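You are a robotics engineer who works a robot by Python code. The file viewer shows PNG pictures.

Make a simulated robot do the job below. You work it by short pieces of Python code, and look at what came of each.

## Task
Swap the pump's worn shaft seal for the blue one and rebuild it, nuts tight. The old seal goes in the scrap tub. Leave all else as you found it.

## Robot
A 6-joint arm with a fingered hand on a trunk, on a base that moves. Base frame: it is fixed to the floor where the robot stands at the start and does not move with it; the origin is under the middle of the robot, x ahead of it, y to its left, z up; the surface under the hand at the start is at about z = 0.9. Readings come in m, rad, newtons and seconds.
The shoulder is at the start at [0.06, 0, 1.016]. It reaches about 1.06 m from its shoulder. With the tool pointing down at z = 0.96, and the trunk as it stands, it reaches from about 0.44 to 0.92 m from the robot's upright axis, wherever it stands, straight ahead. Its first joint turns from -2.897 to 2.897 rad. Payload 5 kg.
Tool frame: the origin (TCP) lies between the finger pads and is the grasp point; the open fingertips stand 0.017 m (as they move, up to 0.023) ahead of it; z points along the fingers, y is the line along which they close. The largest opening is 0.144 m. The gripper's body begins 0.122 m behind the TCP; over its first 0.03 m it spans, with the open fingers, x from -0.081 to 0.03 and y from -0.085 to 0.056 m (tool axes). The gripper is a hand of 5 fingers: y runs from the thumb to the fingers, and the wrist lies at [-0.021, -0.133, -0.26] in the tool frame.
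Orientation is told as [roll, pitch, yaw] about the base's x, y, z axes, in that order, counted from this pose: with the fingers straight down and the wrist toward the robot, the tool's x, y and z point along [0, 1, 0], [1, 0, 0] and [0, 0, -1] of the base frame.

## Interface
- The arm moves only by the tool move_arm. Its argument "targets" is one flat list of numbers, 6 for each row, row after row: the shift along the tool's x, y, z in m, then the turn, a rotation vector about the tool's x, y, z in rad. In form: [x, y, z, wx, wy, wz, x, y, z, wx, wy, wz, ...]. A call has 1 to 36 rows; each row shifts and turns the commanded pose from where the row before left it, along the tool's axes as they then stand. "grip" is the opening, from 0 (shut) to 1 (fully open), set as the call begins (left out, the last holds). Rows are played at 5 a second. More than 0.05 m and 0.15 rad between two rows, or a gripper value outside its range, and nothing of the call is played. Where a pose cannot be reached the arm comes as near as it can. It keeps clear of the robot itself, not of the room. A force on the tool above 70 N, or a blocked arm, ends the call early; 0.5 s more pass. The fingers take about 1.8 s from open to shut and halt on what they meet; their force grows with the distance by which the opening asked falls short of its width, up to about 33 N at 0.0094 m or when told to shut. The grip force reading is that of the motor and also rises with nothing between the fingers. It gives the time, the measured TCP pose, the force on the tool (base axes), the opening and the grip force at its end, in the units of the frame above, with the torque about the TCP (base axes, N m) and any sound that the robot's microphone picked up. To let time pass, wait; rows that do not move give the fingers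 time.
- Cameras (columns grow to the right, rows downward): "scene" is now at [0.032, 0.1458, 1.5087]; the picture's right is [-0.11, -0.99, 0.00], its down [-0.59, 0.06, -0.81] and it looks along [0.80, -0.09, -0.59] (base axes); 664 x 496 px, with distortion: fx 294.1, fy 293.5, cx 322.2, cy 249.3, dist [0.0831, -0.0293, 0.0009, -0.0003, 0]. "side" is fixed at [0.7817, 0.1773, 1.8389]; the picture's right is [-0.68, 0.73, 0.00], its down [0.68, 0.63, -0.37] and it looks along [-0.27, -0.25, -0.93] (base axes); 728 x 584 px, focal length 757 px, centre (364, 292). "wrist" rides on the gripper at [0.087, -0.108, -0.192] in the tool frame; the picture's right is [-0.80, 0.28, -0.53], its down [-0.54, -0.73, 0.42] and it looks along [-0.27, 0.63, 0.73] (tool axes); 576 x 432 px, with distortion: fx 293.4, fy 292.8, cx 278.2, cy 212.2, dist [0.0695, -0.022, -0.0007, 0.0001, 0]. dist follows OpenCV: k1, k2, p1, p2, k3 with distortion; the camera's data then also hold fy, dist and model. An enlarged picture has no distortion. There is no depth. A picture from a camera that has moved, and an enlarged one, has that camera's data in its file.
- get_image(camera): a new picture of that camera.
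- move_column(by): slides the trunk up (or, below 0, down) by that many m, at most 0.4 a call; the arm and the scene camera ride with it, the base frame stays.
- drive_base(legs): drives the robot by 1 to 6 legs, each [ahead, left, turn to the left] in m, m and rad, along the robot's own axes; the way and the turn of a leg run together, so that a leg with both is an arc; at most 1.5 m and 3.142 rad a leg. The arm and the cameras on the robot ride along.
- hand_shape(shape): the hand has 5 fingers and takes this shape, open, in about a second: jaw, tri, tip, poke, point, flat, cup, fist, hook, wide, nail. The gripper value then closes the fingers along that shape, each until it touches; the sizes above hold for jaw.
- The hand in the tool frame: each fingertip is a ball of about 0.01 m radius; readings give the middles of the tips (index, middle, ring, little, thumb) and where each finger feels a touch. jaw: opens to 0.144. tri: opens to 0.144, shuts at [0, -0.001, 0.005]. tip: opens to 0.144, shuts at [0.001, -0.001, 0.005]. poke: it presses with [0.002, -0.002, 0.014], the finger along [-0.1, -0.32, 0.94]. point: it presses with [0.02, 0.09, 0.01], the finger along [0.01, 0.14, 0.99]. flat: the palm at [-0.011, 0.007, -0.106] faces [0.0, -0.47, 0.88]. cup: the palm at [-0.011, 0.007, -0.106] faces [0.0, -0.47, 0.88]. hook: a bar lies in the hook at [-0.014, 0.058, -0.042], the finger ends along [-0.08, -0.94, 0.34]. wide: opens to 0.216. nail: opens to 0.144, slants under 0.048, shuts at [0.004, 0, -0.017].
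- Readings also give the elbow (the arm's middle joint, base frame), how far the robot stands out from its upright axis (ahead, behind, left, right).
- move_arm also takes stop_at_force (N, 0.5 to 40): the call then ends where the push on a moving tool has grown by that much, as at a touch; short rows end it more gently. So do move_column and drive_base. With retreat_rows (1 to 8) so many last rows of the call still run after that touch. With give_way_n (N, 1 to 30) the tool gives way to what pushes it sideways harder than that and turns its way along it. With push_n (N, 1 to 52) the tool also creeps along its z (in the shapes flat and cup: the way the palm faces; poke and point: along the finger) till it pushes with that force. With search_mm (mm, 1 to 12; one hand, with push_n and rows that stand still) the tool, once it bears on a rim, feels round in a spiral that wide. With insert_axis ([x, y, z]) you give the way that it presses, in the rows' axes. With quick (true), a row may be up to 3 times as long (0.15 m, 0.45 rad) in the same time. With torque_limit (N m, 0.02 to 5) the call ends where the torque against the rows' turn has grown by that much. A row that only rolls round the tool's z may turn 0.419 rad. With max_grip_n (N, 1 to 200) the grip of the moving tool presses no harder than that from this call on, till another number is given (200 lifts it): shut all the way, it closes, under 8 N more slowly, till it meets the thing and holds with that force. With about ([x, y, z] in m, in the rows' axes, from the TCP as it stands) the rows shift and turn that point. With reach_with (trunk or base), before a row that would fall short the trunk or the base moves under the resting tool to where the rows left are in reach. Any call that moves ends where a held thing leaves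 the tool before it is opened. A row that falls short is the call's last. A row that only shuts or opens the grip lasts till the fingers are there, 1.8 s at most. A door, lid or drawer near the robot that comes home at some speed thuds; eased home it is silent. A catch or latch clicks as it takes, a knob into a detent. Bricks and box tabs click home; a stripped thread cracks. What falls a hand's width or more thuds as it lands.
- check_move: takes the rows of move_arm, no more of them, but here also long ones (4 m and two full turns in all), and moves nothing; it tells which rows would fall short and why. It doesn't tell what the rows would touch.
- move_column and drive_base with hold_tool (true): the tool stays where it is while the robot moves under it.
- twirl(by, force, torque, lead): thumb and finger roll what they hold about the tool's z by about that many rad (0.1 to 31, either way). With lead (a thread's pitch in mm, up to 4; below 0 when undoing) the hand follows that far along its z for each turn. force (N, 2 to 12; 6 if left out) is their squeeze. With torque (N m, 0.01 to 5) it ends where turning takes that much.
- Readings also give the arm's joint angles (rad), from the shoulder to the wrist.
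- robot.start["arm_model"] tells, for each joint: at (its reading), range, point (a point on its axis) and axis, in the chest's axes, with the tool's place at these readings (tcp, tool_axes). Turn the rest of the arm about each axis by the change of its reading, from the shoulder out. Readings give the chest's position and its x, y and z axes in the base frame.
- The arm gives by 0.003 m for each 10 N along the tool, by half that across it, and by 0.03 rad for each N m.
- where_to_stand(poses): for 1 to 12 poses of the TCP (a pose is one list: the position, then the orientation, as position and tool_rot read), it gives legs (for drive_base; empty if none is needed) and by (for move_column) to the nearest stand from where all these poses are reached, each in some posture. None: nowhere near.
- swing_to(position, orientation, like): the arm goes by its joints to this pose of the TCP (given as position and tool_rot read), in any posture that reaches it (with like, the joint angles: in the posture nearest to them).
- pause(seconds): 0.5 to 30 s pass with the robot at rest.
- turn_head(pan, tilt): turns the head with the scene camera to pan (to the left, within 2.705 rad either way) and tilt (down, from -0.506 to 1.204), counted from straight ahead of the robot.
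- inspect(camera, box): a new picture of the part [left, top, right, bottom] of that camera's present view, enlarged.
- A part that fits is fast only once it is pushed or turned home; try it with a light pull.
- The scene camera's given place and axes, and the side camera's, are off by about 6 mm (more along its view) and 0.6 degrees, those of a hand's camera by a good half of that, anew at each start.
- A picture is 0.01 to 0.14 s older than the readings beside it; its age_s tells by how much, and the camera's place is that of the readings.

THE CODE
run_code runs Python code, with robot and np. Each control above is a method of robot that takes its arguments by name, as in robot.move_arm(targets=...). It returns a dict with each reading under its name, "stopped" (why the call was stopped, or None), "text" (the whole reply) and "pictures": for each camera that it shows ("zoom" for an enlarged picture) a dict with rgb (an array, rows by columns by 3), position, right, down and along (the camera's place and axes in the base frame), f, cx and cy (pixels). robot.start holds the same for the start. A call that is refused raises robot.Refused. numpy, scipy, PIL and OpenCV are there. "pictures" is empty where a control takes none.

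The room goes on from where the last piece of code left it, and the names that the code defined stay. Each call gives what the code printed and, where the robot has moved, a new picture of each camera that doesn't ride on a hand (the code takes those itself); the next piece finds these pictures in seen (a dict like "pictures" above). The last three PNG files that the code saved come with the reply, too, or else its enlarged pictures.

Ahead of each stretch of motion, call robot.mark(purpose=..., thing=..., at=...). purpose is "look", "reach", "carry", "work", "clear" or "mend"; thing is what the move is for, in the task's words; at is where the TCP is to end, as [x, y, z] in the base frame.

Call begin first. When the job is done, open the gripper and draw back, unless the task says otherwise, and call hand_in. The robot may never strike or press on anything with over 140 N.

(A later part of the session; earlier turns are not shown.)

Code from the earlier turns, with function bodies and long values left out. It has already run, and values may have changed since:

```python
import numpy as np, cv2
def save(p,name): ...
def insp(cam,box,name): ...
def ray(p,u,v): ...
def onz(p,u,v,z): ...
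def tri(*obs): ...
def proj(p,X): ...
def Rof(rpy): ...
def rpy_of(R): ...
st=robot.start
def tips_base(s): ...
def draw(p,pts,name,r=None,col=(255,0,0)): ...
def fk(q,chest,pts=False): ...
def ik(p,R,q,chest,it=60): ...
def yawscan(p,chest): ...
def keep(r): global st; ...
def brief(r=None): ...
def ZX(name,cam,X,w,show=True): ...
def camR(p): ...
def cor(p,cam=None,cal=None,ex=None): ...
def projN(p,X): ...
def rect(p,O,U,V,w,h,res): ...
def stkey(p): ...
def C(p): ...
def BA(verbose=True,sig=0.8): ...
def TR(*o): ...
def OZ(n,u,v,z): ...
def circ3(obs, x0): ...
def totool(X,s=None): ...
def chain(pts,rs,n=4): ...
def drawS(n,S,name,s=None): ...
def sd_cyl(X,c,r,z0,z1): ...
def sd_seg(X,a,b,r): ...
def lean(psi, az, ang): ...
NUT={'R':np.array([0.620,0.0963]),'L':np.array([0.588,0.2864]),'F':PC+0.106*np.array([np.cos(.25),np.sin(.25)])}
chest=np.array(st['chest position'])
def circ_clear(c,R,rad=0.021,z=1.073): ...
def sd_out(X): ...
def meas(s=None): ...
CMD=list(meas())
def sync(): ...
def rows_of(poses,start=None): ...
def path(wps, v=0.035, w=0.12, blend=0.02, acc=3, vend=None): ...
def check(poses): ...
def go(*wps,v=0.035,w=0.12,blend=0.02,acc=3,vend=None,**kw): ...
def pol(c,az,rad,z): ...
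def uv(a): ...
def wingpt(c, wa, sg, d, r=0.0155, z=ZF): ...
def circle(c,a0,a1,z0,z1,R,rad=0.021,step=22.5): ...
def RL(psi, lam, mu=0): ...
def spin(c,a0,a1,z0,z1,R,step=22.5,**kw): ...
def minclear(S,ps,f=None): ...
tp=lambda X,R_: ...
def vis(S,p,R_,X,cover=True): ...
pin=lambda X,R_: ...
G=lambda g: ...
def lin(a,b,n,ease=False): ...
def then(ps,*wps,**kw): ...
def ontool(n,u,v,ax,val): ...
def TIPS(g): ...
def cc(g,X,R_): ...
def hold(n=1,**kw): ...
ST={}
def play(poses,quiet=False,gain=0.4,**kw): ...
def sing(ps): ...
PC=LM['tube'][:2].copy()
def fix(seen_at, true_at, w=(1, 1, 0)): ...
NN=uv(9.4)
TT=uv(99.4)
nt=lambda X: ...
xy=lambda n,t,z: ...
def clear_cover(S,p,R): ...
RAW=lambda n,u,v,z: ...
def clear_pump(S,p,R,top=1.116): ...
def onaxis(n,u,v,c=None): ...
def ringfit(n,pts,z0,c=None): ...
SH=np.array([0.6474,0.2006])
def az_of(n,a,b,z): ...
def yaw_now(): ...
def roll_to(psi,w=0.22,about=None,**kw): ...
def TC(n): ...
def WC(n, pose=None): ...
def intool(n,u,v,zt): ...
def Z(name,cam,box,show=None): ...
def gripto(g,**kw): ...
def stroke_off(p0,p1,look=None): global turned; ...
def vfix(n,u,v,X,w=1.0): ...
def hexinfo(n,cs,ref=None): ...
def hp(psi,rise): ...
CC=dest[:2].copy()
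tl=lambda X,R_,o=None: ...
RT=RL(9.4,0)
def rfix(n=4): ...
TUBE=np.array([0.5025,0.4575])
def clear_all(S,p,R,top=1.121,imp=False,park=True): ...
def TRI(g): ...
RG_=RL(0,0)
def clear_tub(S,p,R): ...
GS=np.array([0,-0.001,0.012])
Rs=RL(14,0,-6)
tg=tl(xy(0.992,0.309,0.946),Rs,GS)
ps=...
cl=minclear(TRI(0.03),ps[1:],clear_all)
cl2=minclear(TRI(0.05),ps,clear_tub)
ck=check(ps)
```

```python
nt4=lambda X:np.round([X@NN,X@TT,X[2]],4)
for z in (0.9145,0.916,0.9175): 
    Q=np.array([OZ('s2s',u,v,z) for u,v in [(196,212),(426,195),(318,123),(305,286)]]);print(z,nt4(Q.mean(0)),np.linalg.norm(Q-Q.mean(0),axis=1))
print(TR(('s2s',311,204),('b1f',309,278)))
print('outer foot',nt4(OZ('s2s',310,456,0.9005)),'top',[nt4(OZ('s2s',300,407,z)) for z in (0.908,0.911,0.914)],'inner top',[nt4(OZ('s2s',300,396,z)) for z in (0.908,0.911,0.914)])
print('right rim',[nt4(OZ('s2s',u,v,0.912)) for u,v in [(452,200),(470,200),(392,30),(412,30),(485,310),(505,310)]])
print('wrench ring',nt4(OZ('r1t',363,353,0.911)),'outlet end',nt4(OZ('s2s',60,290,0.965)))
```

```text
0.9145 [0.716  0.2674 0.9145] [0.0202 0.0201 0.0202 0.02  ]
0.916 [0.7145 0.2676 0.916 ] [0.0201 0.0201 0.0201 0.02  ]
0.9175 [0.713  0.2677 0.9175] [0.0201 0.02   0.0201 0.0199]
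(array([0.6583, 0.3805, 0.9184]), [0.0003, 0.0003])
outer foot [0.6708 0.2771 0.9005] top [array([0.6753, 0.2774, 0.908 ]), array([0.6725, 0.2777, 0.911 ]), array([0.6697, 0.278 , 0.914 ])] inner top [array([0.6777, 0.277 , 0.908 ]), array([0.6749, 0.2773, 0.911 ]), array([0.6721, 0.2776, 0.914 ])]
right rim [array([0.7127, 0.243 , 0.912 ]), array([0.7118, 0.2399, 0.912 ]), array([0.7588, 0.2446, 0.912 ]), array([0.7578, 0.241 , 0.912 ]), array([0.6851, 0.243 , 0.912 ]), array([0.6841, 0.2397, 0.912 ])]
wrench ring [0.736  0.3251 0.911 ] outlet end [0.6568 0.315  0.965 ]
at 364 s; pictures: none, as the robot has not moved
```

```python
PALM2=np.array([[-0.062,0.03,-0.125,.02],[-0.06,0.0,-0.135,.022],[-0.055,-0.03,-0.155,.024],[-0.05,-0.06,-0.175,.025],[-0.064,0.035,-0.11,.018]])
def TRI(g):
    S=TIPS(g);a=S[:12].copy();b=S[:12].copy();a[:9,0]+=np.linspace(0.0125,0.004,9);b[:,0]=-0.013
    return np.vstack([a,b,S[24:],PALM2])
def sd_out2(X):
    d=uv(-17.5);Y=X-np.r_[CC,0.9505];t=Y@d;r=np.linalg.norm(Y-t[:,None]*d,axis=1)
    e=np.c_[r-.018,np.abs(t-.051)-.052];return np.linalg.norm(np.maximum(e,0),axis=1)+np.minimum(e.max(1),0)
def clear_all(S,p,R,top=1.121,imp=False,park=True):
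    X=p+S[:,:3]@R.T
    ds=[sd_cyl(X,PC,.126,1.038,1.053),sd_cyl(X,PC,.075,0.9,1.04),sd_cyl(X,SH,.006,1.05,top),sd_cyl(X,SH,.011,1.05,1.104),
        sd_cyl(X,CC,.067,0.9,0.979),sd_cyl(X,CC,.023,0.9,1.011),sd_out2(X)]
    if imp: ds+=[sd_cyl(X,SH,.053,1.08,1.095),sd_cyl(X,SH,.016,1.05,1.105)]
    if park: ds+=[sd_cyl(X,TUBE,.053,1.01,1.023),sd_cyl(X,TUBE,.016,1.01,1.039)]
    for k in 'RLF': ds+=[sd_cyl(X,NUT[k],.005,1.05,1.071),sd_cyl(X,ST[k]['spot'],.023,1.05,1.077)]
    return np.minimum.reduce(ds)-S[:,3]
S=TRI(0.052);IT=np.array([0.0134,0.0365,0.006]);BS=xy(0.7135,0.2677,0.9205)
for psi in (0,10,20,30):
  for lam in (18,24):
    for mu in (6,12):
        R_=RL(psi,lam,mu);p,_=tl(BS,R_,IT);d=clear_all(S,p,R_);X=p+S[:,:3]@R_.T
        print(psi,lam,mu,round(1000*d.min()),d.argmin(),'mid',nt4(X[12]),'thumb',nt4(X[-17]))
for n_,t_ in [(0.77,0.279),(0.785,0.279),(0.80,0.279),(0.82,0.279)]:
    print(n_,[round(1000*min(clear_all(S,xy(n_,t_,z),RL(psi,0)).min() for z in (0.921,0.95,0.98,1.01))) for psi in (0,10,25)])
```

```text
0 18 6 -3 38 mid [0.7085 0.2433 0.9292] thumb [0.6389 0.2697 0.9341]
0 18 12 -1 38 mid [0.7086 0.2433 0.9293] thumb [0.6407 0.2718 0.9414]
0 24 6 4 38 mid [0.7087 0.2443 0.9318] thumb [0.6392 0.2712 0.9351]
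0 24 12 6 38 mid [0.7087 0.2443 0.9319] thumb [0.6411 0.274  0.9421]
10 18 6 0 38 mid [0.7128 0.2428 0.9292] thumb [0.6397 0.2567 0.9341]
10 18 12 3 38 mid [0.7129 0.2428 0.9293] thumb [0.6411 0.2591 0.9414]
10 24 6 7 39 mid [0.7128 0.2438 0.9318] thumb [0.6397 0.2582 0.9351]
10 24 12 9 39 mid [0.7129 0.2439 0.9319] thumb [0.6411 0.2613 0.9421]
20 18 6 0 74 mid [0.7172 0.243  0.9292] thumb [0.6428 0.2441 0.9341]
20 18 12 3 47 mid [0.7172 0.2431 0.9293] thumb [0.6437 0.2467 0.9414]
20 24 6 8 46 mid [0.717  0.2441 0.9318] thumb [0.6425 0.2455 0.9351]
20 24 12 9 45 mid [0.717  0.2441 0.9319] thumb [0.6433 0.2489 0.9421]
30 18 6 -1 74 mid [0.7214 0.244  0.9292] thumb [0.6479 0.2322 0.9341]
30 18 12 2 47 mid [0.7214 0.2441 0.9293] thumb [0.6484 0.2349 0.9414]
30 24 6 5 47 mid [0.721  0.245  0.9318] thumb [0.6474 0.2335 0.9351]
30 24 12 8 46 mid [0.7211 0.2451 0.9319] thumb [0.6476 0.237  0.9421]
0.77 [5, 1, 3]
0.785 [11, 9, 14]
0.8 [20, 19, 22]
0.82 [32, 32, 25]
at 364 s; pictures: none, as the robot has not moved
```

```python
RD=RL(12,27,5)
ps=path([(CMD[0]+[-0.005,0,0.04],Rs),tl(xy(0.86,0.29,1.0),RL(12,16,2),IT),tl(BS+[0.012,0.004,0.05],RD,IT),tl(BS+[0,0,0.024],RD,IT)],v=0.035,blend=0.016,vend=4)
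cl=minclear(S,ps,clear_all);cl2=minclear(S,ps,clear_tub);print(len(ps),cl,cl2,clear_all(S,*tl(BS,RD,IT)).min());ck=check(ps);sing(ps)
if cl>5 and cl2>2 and 'every row' in ck['text']:
    robot.mark(purpose='reach',thing='blue seal',at=list(tl(BS,RD,IT)[0]))
    play(ps,gain=0,grip=G(0.053));print(st['fingertips'])
    ZX('t1w','wrist',BS+[0,0,0.005],130);ZX('t1s','scene',BS+[0,0,0.02],60)
```

```text
14 -0.3 7.1 0.008160462836808725
check: every row is in reach
fingertips at the last pose, as now bent (base frame): [[0.658, 0.379, 0.945], [0.663, 0.358, 0.956], [0.623, 0.369, 1.046], [0.624, 0.36, 1.061], [0.593, 0.358, 0.957]]
min s,q2,q6 [0.051 0.139 0.868]
at 364 s; pictures: scene, side
```

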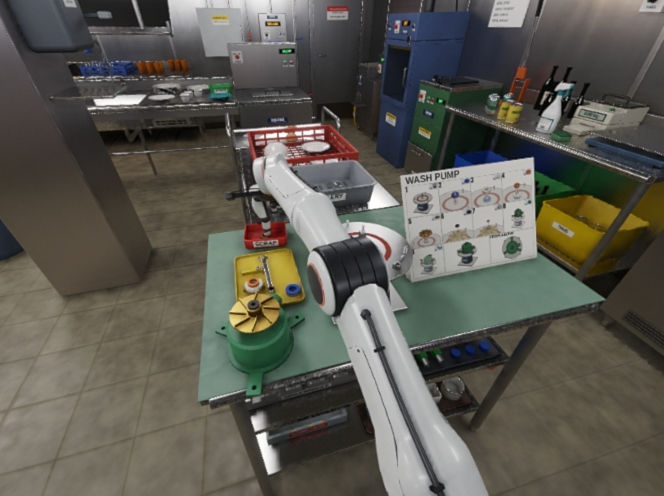

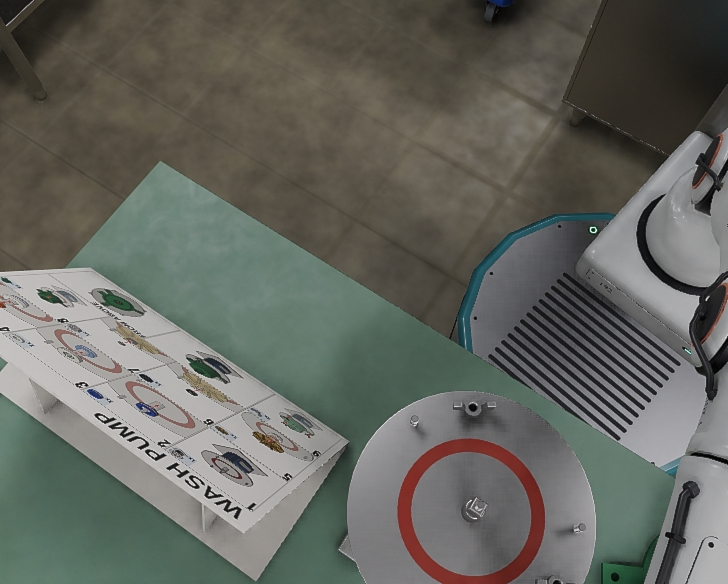

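```python
best=None
for lam in (27,31):
  for psi in (8,14):
    for dt in (0.004,0.012):
        RD=RL(psi,lam,5)
        ps=path([(CMD[0]+[-0.005,0,0.04],Rs),tl(xy(0.89,0.295,0.99),RL(psi,20,3),IT),tl(xy(0.79,0.275+dt,0.948),RD,IT),tl(BS+[0,0,0.015]+dt*0.3*TT,RD,IT)],v=0.035,blend=0.016,vend=4)
        cl=minclear(S,ps,clear_all);cl2=minclear(S,ps,clear_tub);d=clear_all(S,*ps[-1]);print(lam,psi,dt,len(ps),cl,cl2,d.argmin(),round(1000*clear_all(S,*tl(BS,RD,IT)).min(),1))
```

```text
27 8 0.004 13 1.1 7.3 41 7.1
27 8 0.012 13 3.4 7.3 41 7.1
27 14 0.004 13 1.6 7.3 42 8.8
27 14 0.012 13 3.8 7.3 42 8.8
31 8 0.004 13 7.7 7.3 41 10.5
31 8 0.012 13 10.0 7.3 41 10.5
31 14 0.004 13 7.5 7.3 42 12.1
31 14 0.012 13 9.8 7.3 42 12.1
at 364 s; pictures: none, as the robot has not moved
```

```python
RD=RL(12,31,5)
ps=path([(CMD[0]+[-0.005,0,0.04],Rs),tl(xy(0.89,0.295,0.99),RL(12,20,3),IT),tl(xy(0.79,0.287,0.948),RD,IT),tl(BS+[0,0,0.015]+0.003*TT,RD,IT)],v=0.033,blend=0.016,vend=5)
cl=minclear(S,ps,clear_all);cl2=minclear(S,ps,clear_tub);print(len(ps),cl,cl2);ck=check(ps);sing(ps)
# thumb against the parts on the ribs
print(min((sd_cyl(p+S[:,:3]@R_.T,ST['ring'],.025,.9,.936)-S[:,3]).min() for p,R_ in ps),min((sd_cyl(p+S[:,:3]@R_.T,ST['hex'],.01,.9,.923)-S[:,3]).min() for p,R_ in ps))
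if cl>5 and cl2>2 and 'every row' in ck['text']:
    robot.mark(purpose='reach',thing='blue seal',at=list(tl(BS,RD,IT)[0]))
    play(ps,gain=0,grip=G(0.053));print(st['fingertips'])
    ZX('t1w','wrist',BS+[0,0,0.005],130);ZX('t1s','scene',BS+[0,0,0.02],60)
```

```text
14 9.5 7.1
check: every row is in reach
fingertips at the last pose, as now bent (base frame): [[0.658, 0.382, 0.936], [0.662, 0.362, 0.948], [0.621, 0.379, 1.036], [0.622, 0.371, 1.052], [0.592, 0.361, 0.948]]
min s,q2,q6 [0.051 0.177 0.868]
0.049070217102208095 0.05182195797437656
t 367.0 pos [0.6269 0.369  0.9503] rpy [-31.2   4.    9.2] F [0.4, 0.0, 1.1] T [-0.01, -0.01, 0.02] gap 0.0503 gf 0.1 stop None
   off mm [ 0.8 -0.5  0. ] deg [-0.08 -0.29 -0.24]
[[0.0128, 0.0375, 0.0057], [-0.0128, 0.0365, 0.0059], [-0.0357, -0.0102, -0.0792], [-0.051, -0.0115, -0.0874], [0.0, -0.037, 0.0049]]
at 367 s; pictures: scene, side, t1w.png, t1s.png
```

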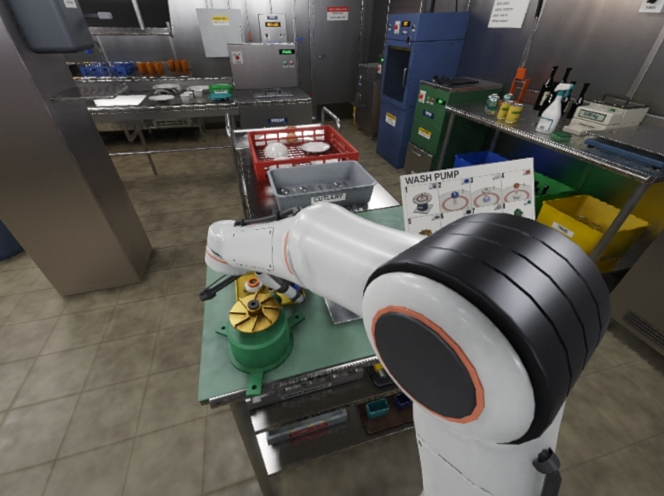

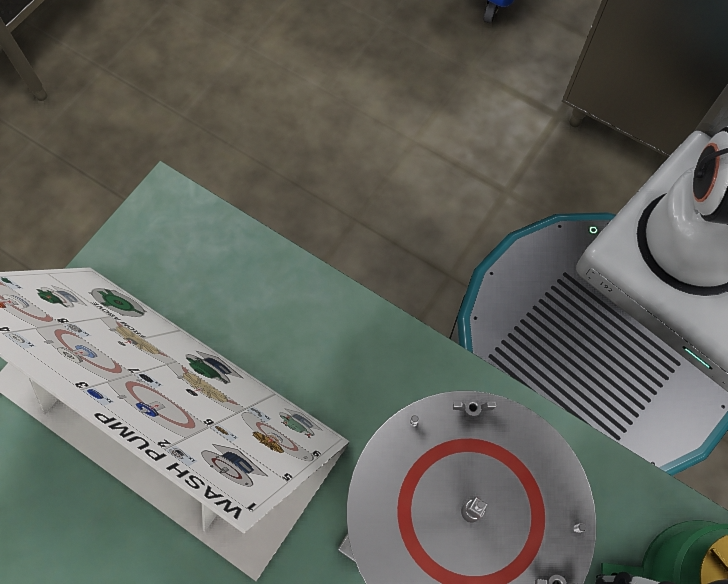

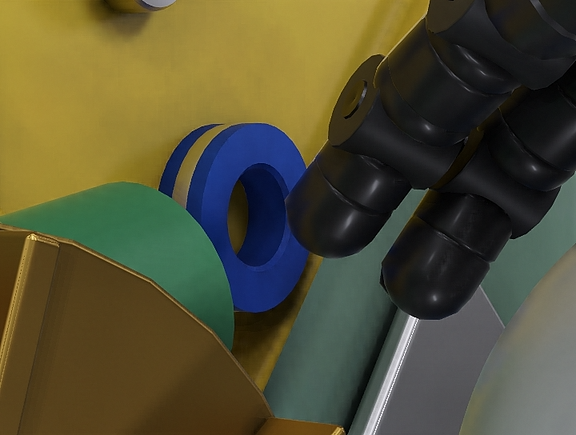

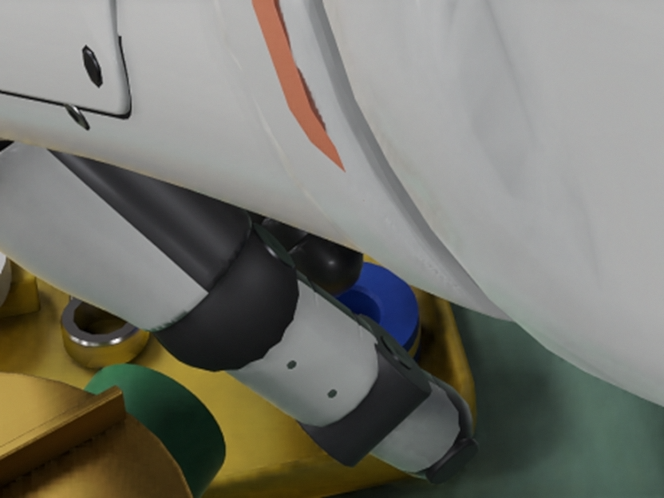

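```python
X,e=tri((WC('t1w'),259,217),(C('s2s'),311,204));print(nt4(X),e)
IT=np.array(st['fingertips'][0])
B=np.r_[X[:2],0.9165]-0.001*NN-0.0005*TT
r=go(tl(B+[0,0,0.011],RD,IT),tl(B+[0,0,0.0015],RD,IT),v=0.002,acc=1,blend=0.002,stop_at_force=2)
print(nt4(CMD[0]+CMD[1]@IT),st.get('touch'))
ZX('t2w','wrist',BS,130)
```

```text
[0.713  0.2678 0.9176] [0.0002, 0.0002]
t 369.3 pos [0.6236 0.3663 0.9377] rpy [-31.2   4.1   9.2] F [-0.1, 0.8, 0.1] T [0.01, 0.0, 0.01] gap 0.0507 gf 0.0 stop stopped in row 9: the force on the tool changed by as much as was asked; the commanded pose now lies on the row's line, as far along as the tool got
   off mm [-0.4  0.2  5.4] deg [-0.1  -0.18 -0.24]
    touch: [[0.008, 0.039, 0.0168], -, -, -, -]
[0.712  0.2673 0.9235] [[0.008, 0.039, 0.0168], None, None, None, None]
at 369 s; pictures: scene, side, t2w.png
```

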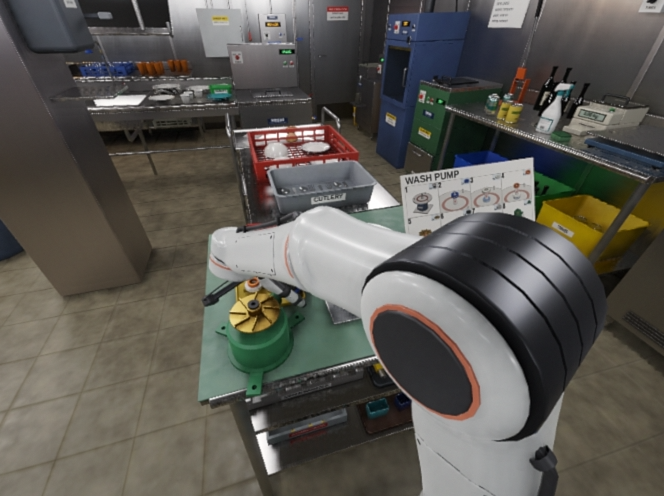

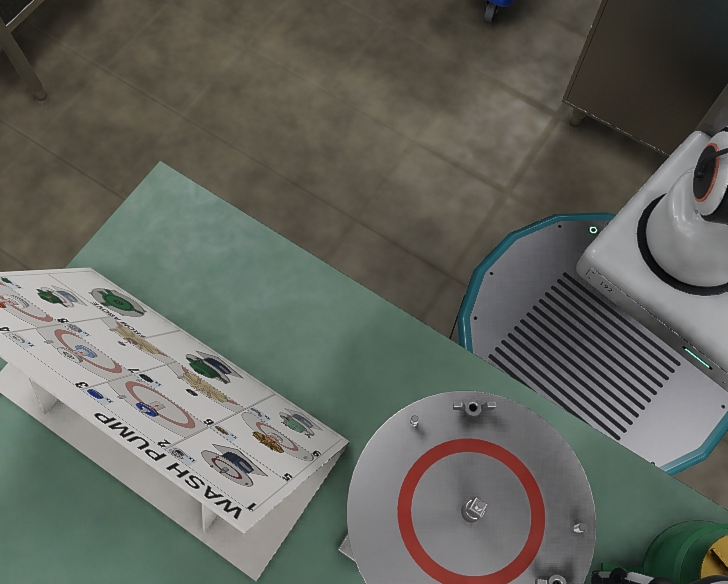

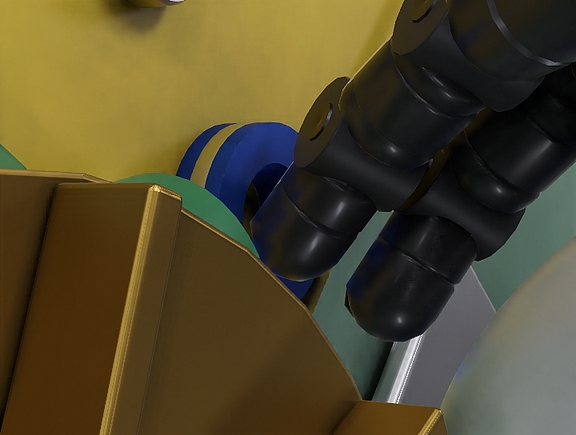

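```python
robot.mark(purpose='work',thing='blue seal',at=list(tl(xy(0.80,0.281,0.921),RD,IT)[0]))
p0=CMD[0].copy()
r=go((p0+0.003*TT+[0,0,-0.0005],RD),(p0+0.0035*TT+0.002*NN+[0,0,-0.003],RD),v=0.0015,acc=1,blend=0.001,stop_at_force=2.5)
print(nt4(CMD[0]+CMD[1]@IT),st.get('touch'))
p0=CMD[0].copy()
ps=path([(p0+0.09*NN+0.011*TT,RD)],v=0.005,acc=2)
print(minclear(S,ps,clear_all))
r=play(ps,stop_at_force=5)
print(nt4(CMD[0]+CMD[1]@IT),st.get('touch'))
ZX('t3w','wrist',xy(0.80,0.281,0.915),150)
```

```text
t 370.5 pos [0.6252 0.3699 0.9351] rpy [-31.2   4.1   9.1] F [-0.5, -0.6, 0.8] T [0.01, -0.02, 0.0] gap 0.0502 gf 0.2 stop None
   off mm [-0.2 -0.   0.4] deg [-0.1  -0.18 -0.3 ]
    touch: [[0.0216, 0.0372, 0.0063], -, -, -, -]
[0.714  0.2708 0.9205] [[0.0216, 0.0372, 0.0063], None, None, None, None]
10.2
t 374.8 pos [0.7112 0.3954 0.9339] rpy [-31.2   4.2   9.1] F [-0.5, -0.5, 0.9] T [0.04, -0.02, 0.0] gap 0.0501 gf 0.1 stop None
   off mm [-1.2 -0.1 -0.8] deg [-0.12 -0.06 -0.3 ]
    touch: [[0.019, 0.0435, 0.005], -, -, -, -]
[0.804  0.2818 0.9205] [[0.019, 0.0435, 0.005], None, None, None, None]
at 375 s; pictures: scene, side, t3w.png
```

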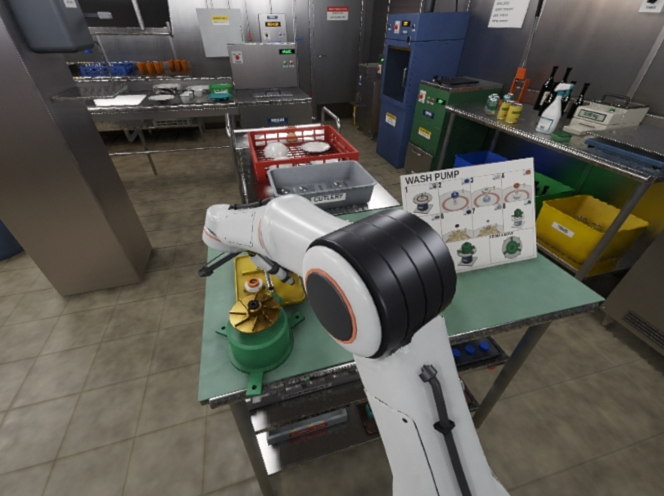

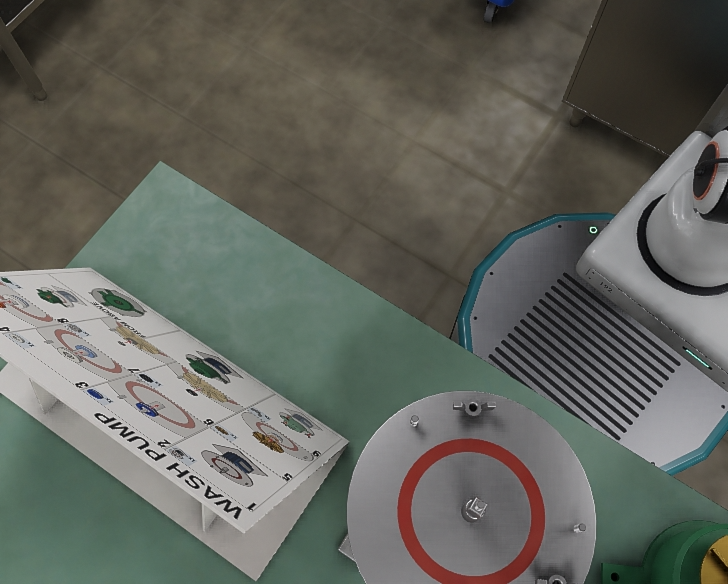

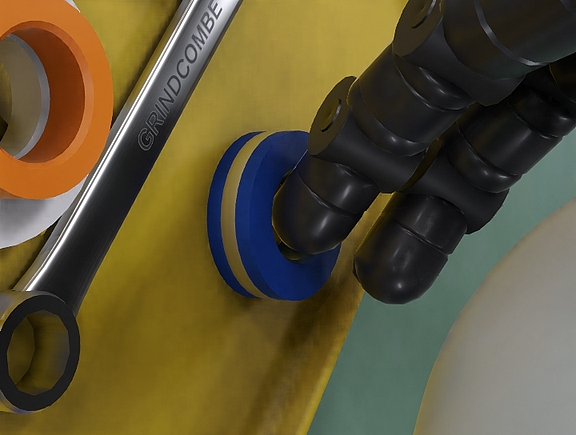

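```python
B=xy(0.803,0.279,0.9172);GS=np.array([-0.0002,-0.0005,0.0])
ps=path([(CMD[0]+[0,0,0.02]+0.006*TT,RD),tl(B+[0,0,0.034],RT,GS)],v=0.02,blend=0.008)
cl=minclear(S,ps,clear_all);print(len(ps),cl,[round(float(min((p+R_@S[i,:3])[2] for i in (0,12,-17))),3) for p,R_ in ps])
if cl>5:
    robot.mark(purpose='reach',thing='blue seal',at=list(B+[0,0,0.005]))
    play(ps,gain=0)
    ZX('t4w','wrist',B,130);ZX('t4s','scene',B,50)
```

```text
8 37.9 [0.927, 0.938, 0.942, 0.942, 0.943, 0.945, 0.945, 0.946]
t 376.9 pos [0.7461 0.4076 0.9531] rpy [-0.2  0.   9.5] F [-0.5, 0.6, -0.1] T [-0.03, 0.02, -0.04] gap 0.0504 gf 0.2 stop None
   off mm [-1.   0.9  1.9] deg [-0.17 -0.03  0.05]
at 377 s; pictures: scene, side, t4w.png, t4s.png
```

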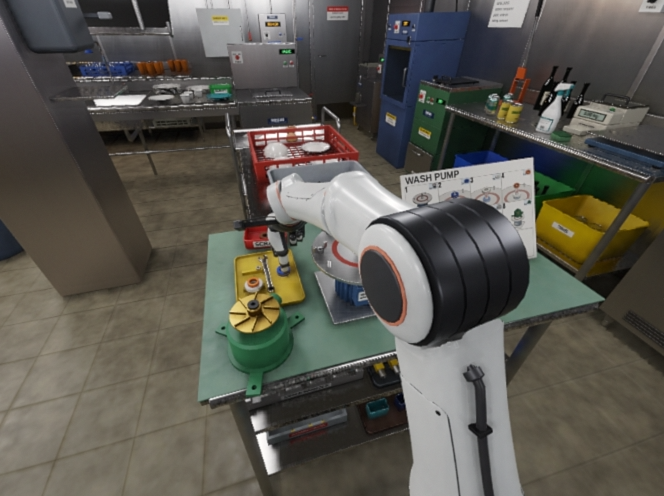

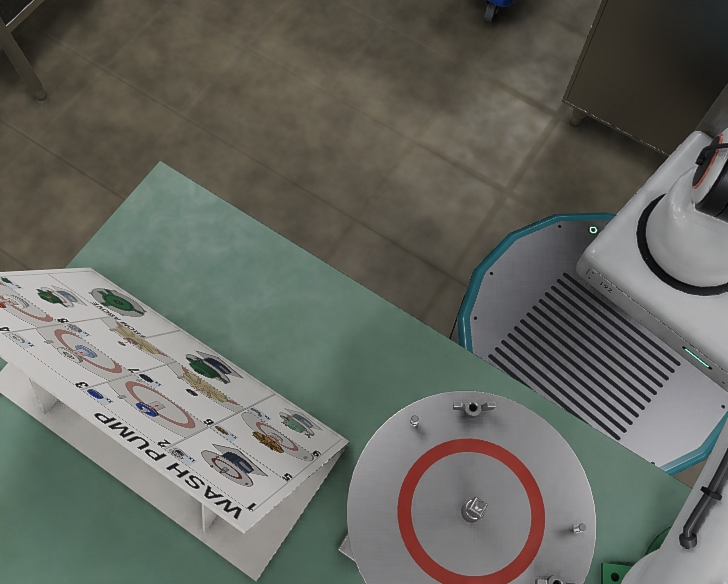

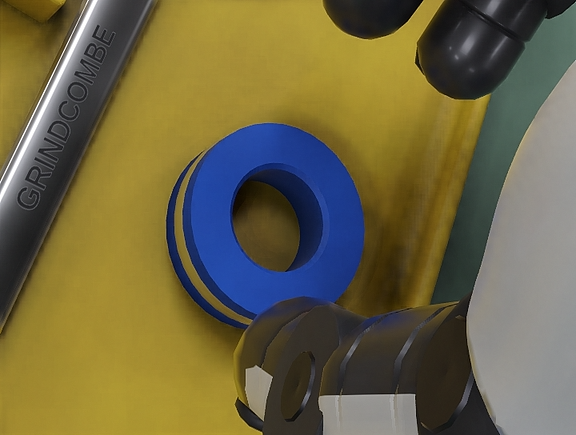

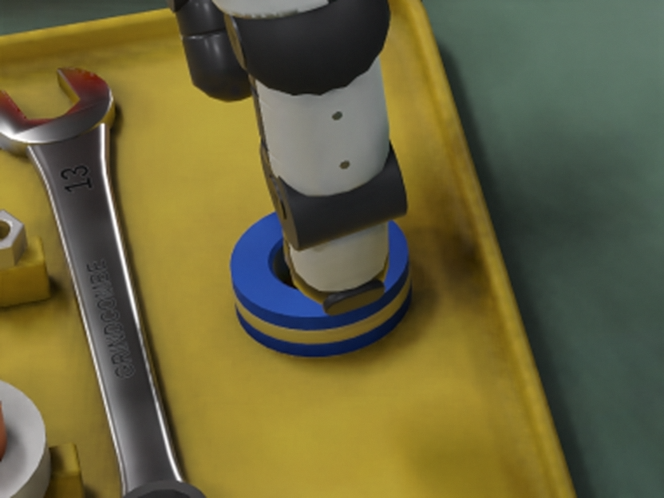

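```python
def cfit(cam,pts,z):
    P=np.array([onz(cam,u,v,z) for u,v in pts])[:,:2]
    A=np.c_[2*P,np.ones(len(P))];s=np.linalg.lstsq(A,(P**2).sum(1),rcond=None)[0];return s[:2],np.sqrt(s[2]+s[:2]@s[:2])
pts=[(270,123),(364,225),(190,205),(215,285),(335,150),(340,297)]
for z in (0.9155,0.917): 
    c_,r_=cfit(WC('t4w'),pts,z);print(z,nt4(np.r_[c_,z]),r_)
c_,r_=cfit(WC('t4w'),pts,0.9165)
go(tl(np.r_[c_,0.927],RT,GS),v=0.01,gain=0)
r=go(tl(np.r_[c_,0.916],RT,GS),v=0.0015,acc=1,stop_at_force=4);print(CMD[0],st['fingertips'])
play([(CMD[0]+[0,0,-0.0008],RT)]*2,grip=G(0.044),gain=0)
gripto(0,max_grip_n=6);brief();print(st['touch'],st['fingertips'])
ZX('t5w','wrist',np.r_[c_,0.917],130)
```

```text
0.9155 [0.8024 0.2792 0.9155] 0.02015582837411877
0.917 [0.8017 0.2798 0.917 ] 0.02002837364577117
t 378.2 pos [0.7453 0.4071 0.9285] rpy [-0.2 -0.1  9.5] F [-0.3, -0.2, -0.1] T [-0.01, 0.02, -0.01] gap 0.0504 gf 0.0 stop None
   off mm [-0.6 -0.   1.5] deg [-0.15 -0.14  0.05]
t 380.1 pos [0.7465 0.4068 0.9228] rpy [-0.2  0.   9.5] F [-0.9, 0.1, 0.6] T [0.0, -0.02, 0.0] gap 0.0537 gf 0.1 stop stopped in row 7: the force on the tool changed by as much as was asked; the commanded pose now lies on the row's line, as far along as the tool got
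   off mm [ 0.6 -0.3  6.8] deg [-0.17 -0.03  0.05]
    touch: [[0.0183, 0.038, 0.0173], -, -, -, -]
[0.7459 0.4071 0.9228] [[0.0115, 0.0359, 0.0056], [-0.0128, 0.0365, 0.0059], [-0.0357, -0.0102, -0.0792], [-0.051, -0.0115, -0.0874], [-0.0004, -0.0381, 0.0038]]
t 381.2 pos [0.7466 0.4069 0.9226] rpy [-0.2  0.   9.5] F [-0.7, -0.2, 2.1] T [0.07, -0.02, 0.01] gap 0.0441 gf 0.1 stop None
   off mm [ 0.7 -0.2  0.6] deg [-0.17 -0.03  0.05]
    touch: [[0.0182, 0.0322, 0.0166], -, -, -, -]
t 381.9 pos [0.7461 0.4068 0.9222] rpy [-0.2  0.1  9.5] F [1.6, 0.9, 2.3] T [0.01, 0.08, -0.02] gap 0.0299 gf 4.4 stop None
[[0.0101, 0.0166, 0.0061], [-0.0093, 0.0167, 0.0064], None, None, [0.0029, -0.0283, 0.0122]] [[0.0133, 0.0242, 0.0063], [-0.0122, 0.0252, 0.0054], [-0.0357, -0.0102, -0.0792], [-0.051, -0.0115, -0.0874], [0.0002, -0.0313, 0.0047]]
at 382 s; pictures: scene, side, t5w.png
```

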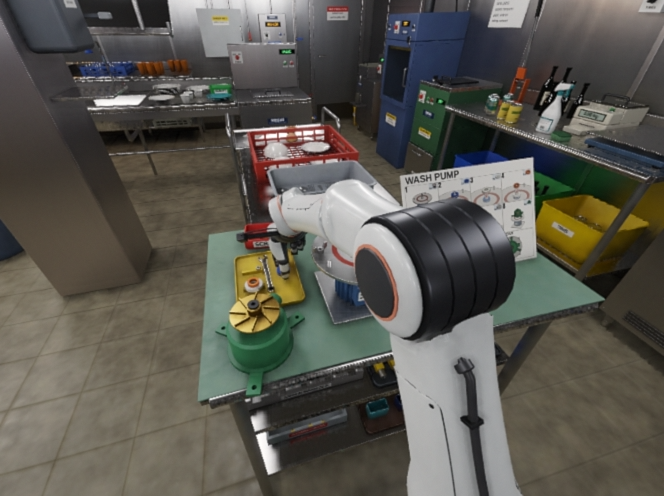

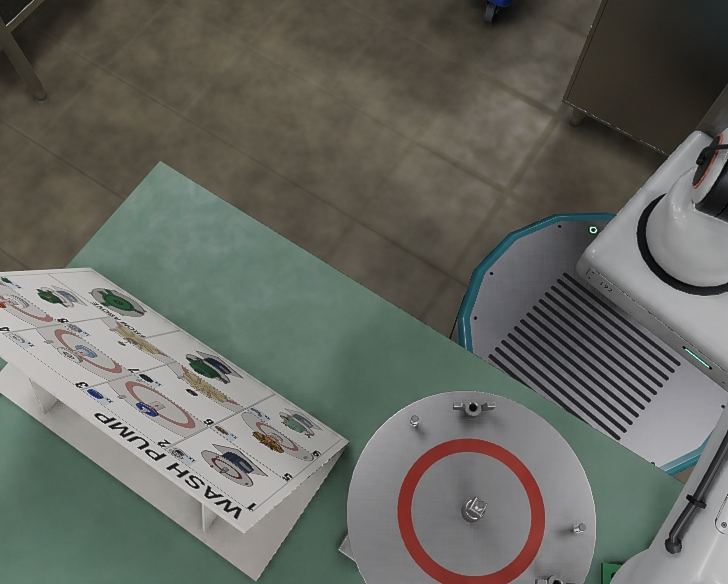

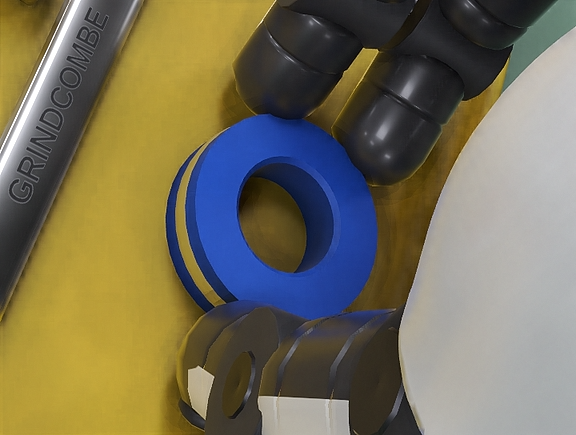

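```python
robot.mark(purpose='carry',thing='blue seal',at=list(np.r_[SH,1.069]))
p0=CMD[0].copy()
play([(p0,RT)]*2+[(p0+[0,0,z],RT) for z in (0.0005,0.002,0.006,0.012)],grip=0,max_grip_n=6,gain=0);print(st['fingertips'])
ZX('t6w','wrist',np.r_[c_,0.929],130)
```

```text
t 383.6 pos [0.7456 0.4071 0.9308] rpy [-0.3 -0.1  9.5] F [-0.3, -0.1, 0.1] T [0.01, 0.0, 0.02] gap 0.0304 gf 6.0 stop None
   off mm [-0.3 -0.  -3.2] deg [-0.26 -0.16  0.05]
    touch: [[0.01, 0.0183, 0.006], [-0.0097, 0.0177, 0.0057], -, -, [0.0008, -0.0201, 0.0064]]
[[0.0128, 0.0263, 0.006], [-0.0122, 0.0252, 0.0054], [-0.0358, -0.0073, -0.0924], [-0.0517, -0.0081, -0.0998], [0.0002, -0.0292, 0.004]]
at 384 s; pictures: scene, side, t6w.png
```

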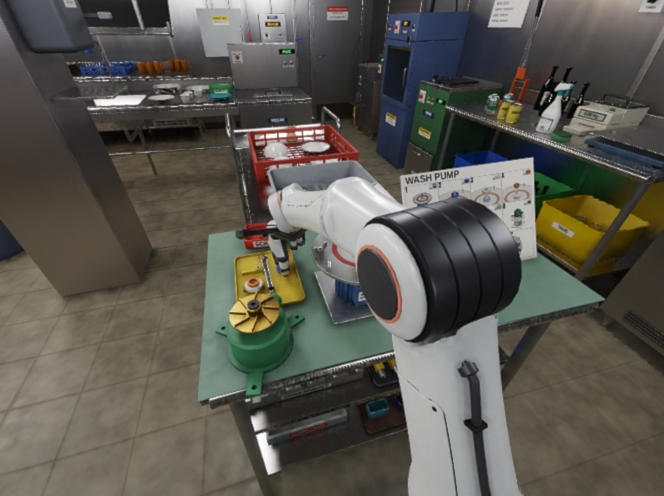

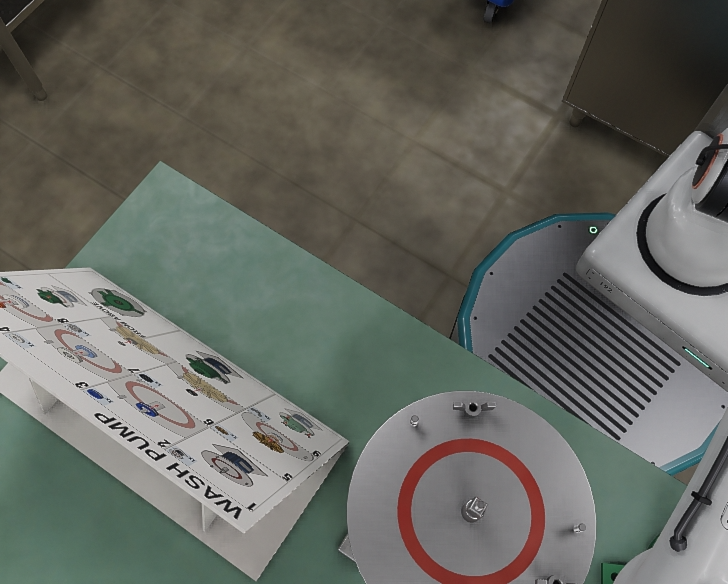

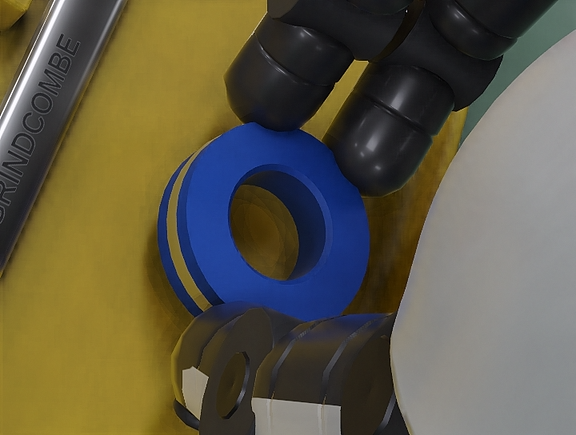

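```python
GSb=np.array([0.0002,-0.0002,0.018])
ps=path([(CMD[0]+[0,0,0.16]+0.004*TT,RT),tl(xy(0.735,0.19,1.135),RL(4,0),GSb),tl(np.r_[SH,1.14],RG_,GSb),tl(np.r_[SH,1.1265],RG_,GSb)],v=0.035,blend=0.02,vend=5)
cl=minclear(TRI(0.034),ps,clear_all);print(len(ps),cl);ck=check(ps)
if cl>5 and 'every row' in ck['text']:
    play(ps,gain=0);print(st['fingertips'])
    ZX('u1w','wrist',np.r_[SH,1.122],130);ZX('u1s','scene',np.r_[SH,1.115],50)
```

```text
15 19.6
check: every row is in reach
fingertips at the last pose, as now bent (base frame): [[0.673, 0.213, 1.137], [0.672, 0.189, 1.137], [0.64, 0.165, 1.236], [0.639, 0.149, 1.243], [0.618, 0.201, 1.138]]
t 387.6 pos [0.6476 0.201  1.1426] rpy [-0.1  0.2  0.2] F [-0.2, 0.1, -0.4] T [-0.01, 0.01, 0.01] gap 0.0306 gf 5.9 stop None
   off mm [ 0.   0.6 -1.9] deg [-0.11  0.23  0.17]
    touch: [[0.0103, 0.0178, 0.0059], [-0.0091, 0.0179, 0.0057], -, -, [0.0017, -0.02, 0.0062]]
[[0.0114, 0.0252, 0.006], [-0.0122, 0.0252, 0.0054], [-0.0358, -0.0073, -0.0924], [-0.0517, -0.0081, -0.0998], [0.0002, -0.0292, 0.004]]
at 388 s; pictures: scene, side, u1w.png, u1s.png
```

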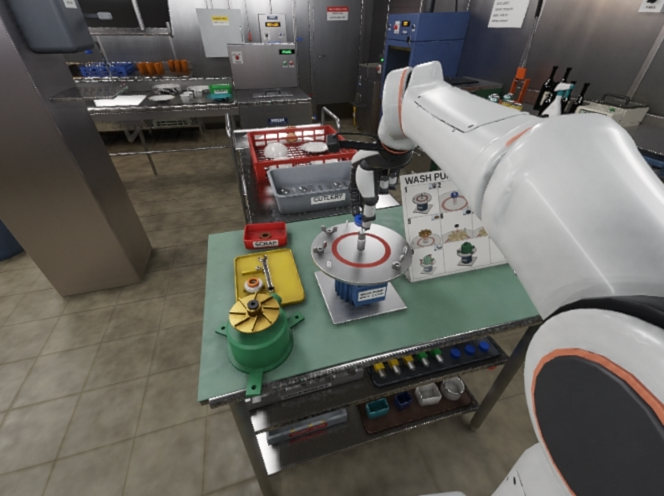

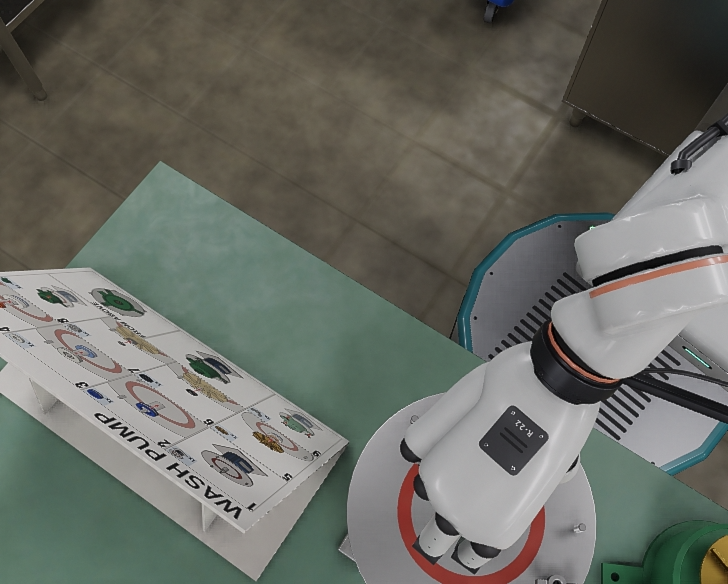

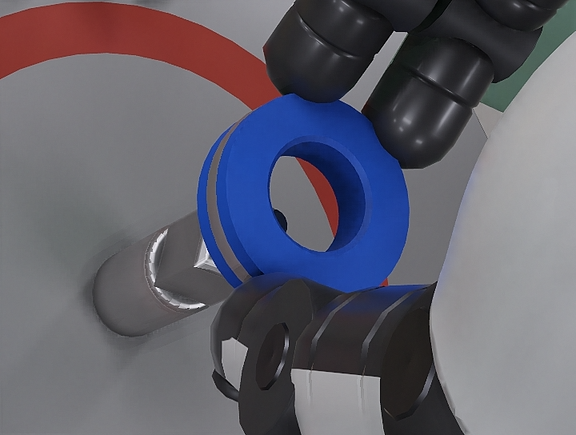

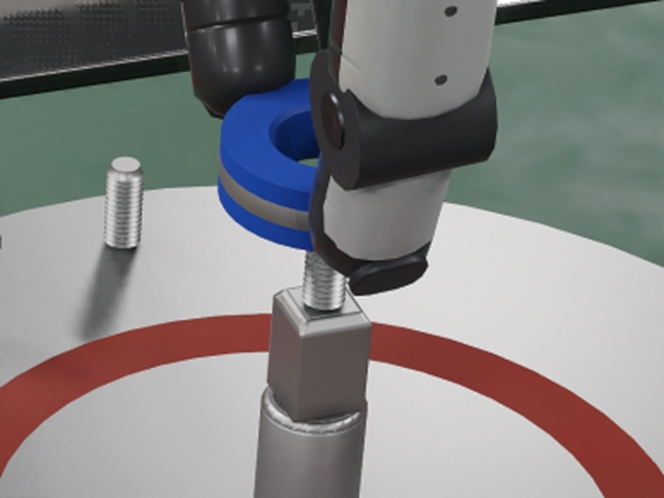

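```python
go(tl(np.r_[SH,1.1075],RG_,GSb),v=0.008,gain=0)
ZX('u2w','wrist',np.r_[SH,1.119],110)
```

```text
t 388.8 pos [0.6467 0.2016 1.1231] rpy [-0.1  0.2  0.1] F [-0.8, -0.4, -0.4] T [0.05, 0.04, 0.02] gap 0.0306 gf 6.0 stop None
   off mm [-0.9  1.2 -2.4] deg [-0.11  0.23  0.06]
    touch: [[0.0091, 0.0182, 0.0059], [-0.0094, 0.0179, 0.0058], -, -, [0.0009, -0.0202, 0.0059]]
at 389 s; pictures: scene, side, u2w.png
```

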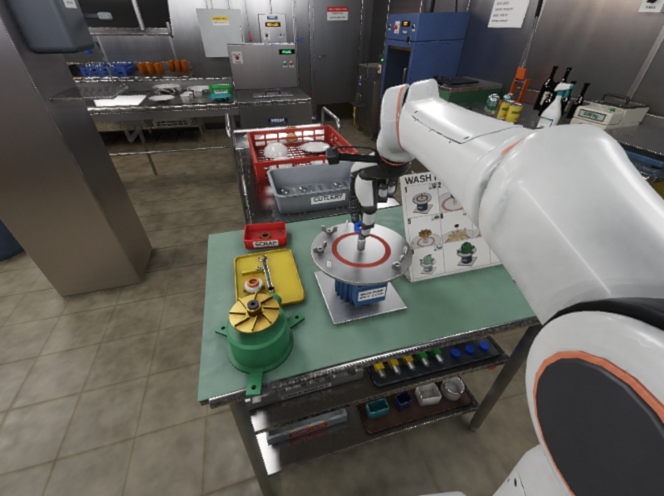

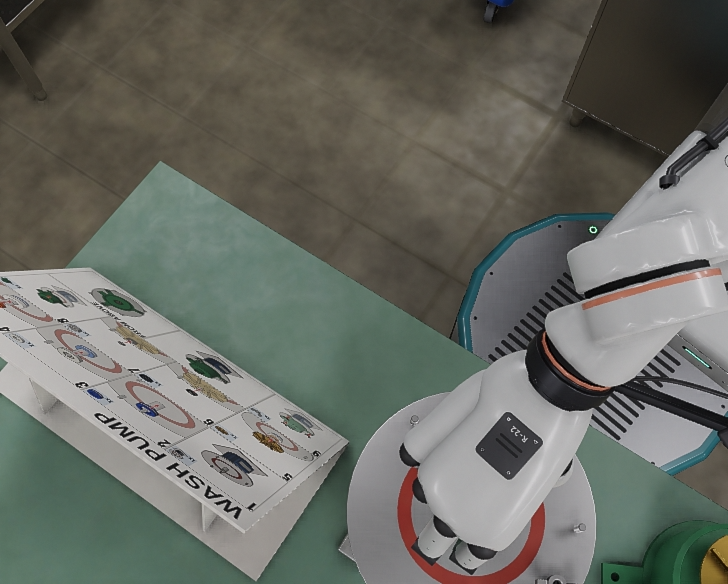

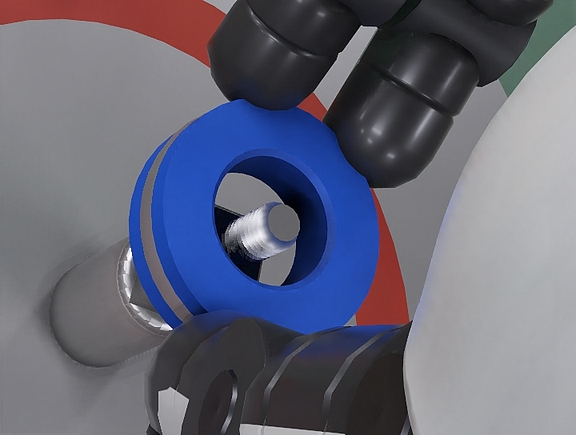

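```python
c_,r_=cfit(TC('u2w'),[(258,100),(379,240),(153,205),(175,280),(340,135),(345,322)],0.006);print('seal in tool',c_,r_)
for zt in (0.003,0.0045,0.006): print(zt,intool('u2w',284,222,zt))
sh=intool('u2w',284,222,0.0048)
d=RG_@np.r_[sh[:2]-c_,0];print(d)
p0=CMD[0]+d
robot.mark(purpose='work',thing='blue seal',at=list(np.r_[p0[:2],1.069]))
r=go((p0+[0,0,-0.001],RG_),(np.r_[p0[:2],1.064],RG_),v=0.004,acc=1,blend=0.001,stop_at_force=3.5);print(CMD[0],st['fingertips'])
ZX('u3w','wrist',np.r_[SH,1.07],130);ZX('u3s','scene',np.r_[SH,1.07],50)
```

```text
seal in tool [0.0002 0.0006] 0.020657582136461433
0.003 [-0.0008 -0.0004  0.003 ]
0.0045 [-0.0015  0.0004  0.0045]
0.006 [-0.0021  0.0013  0.006 ]
[ 0.     -0.0018  0.    ]
t 390.1 pos [0.6472 0.1983 1.1163] rpy [-0.1  0.3  0.1] F [-1.4, 1.1, -0.9] T [0.02, 0.0, 0.0] gap 0.03 gf 5.8 stop stopped in row 4: the force on the tool changed by as much as was asked; the commanded pose now lies on the row's line, as far along as the tool got
   off mm [-0.4 -0.3 52.3] deg [-0.11  0.29  0.06]
    touch: [[0.0096, 0.0175, 0.0056], [-0.009, 0.0177, 0.0069], -, -, [0.0005, -0.02, 0.0055]]
[0.6476 0.1986 1.1163] [[0.0121, 0.0244, 0.0057], [-0.0122, 0.0252, 0.0054], [-0.0358, -0.0073, -0.0924], [-0.0517, -0.0081, -0.0998], [0.0016, -0.0291, 0.0049]]
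at 390 s; pictures: scene, side, u3w.png, u3s.png
```

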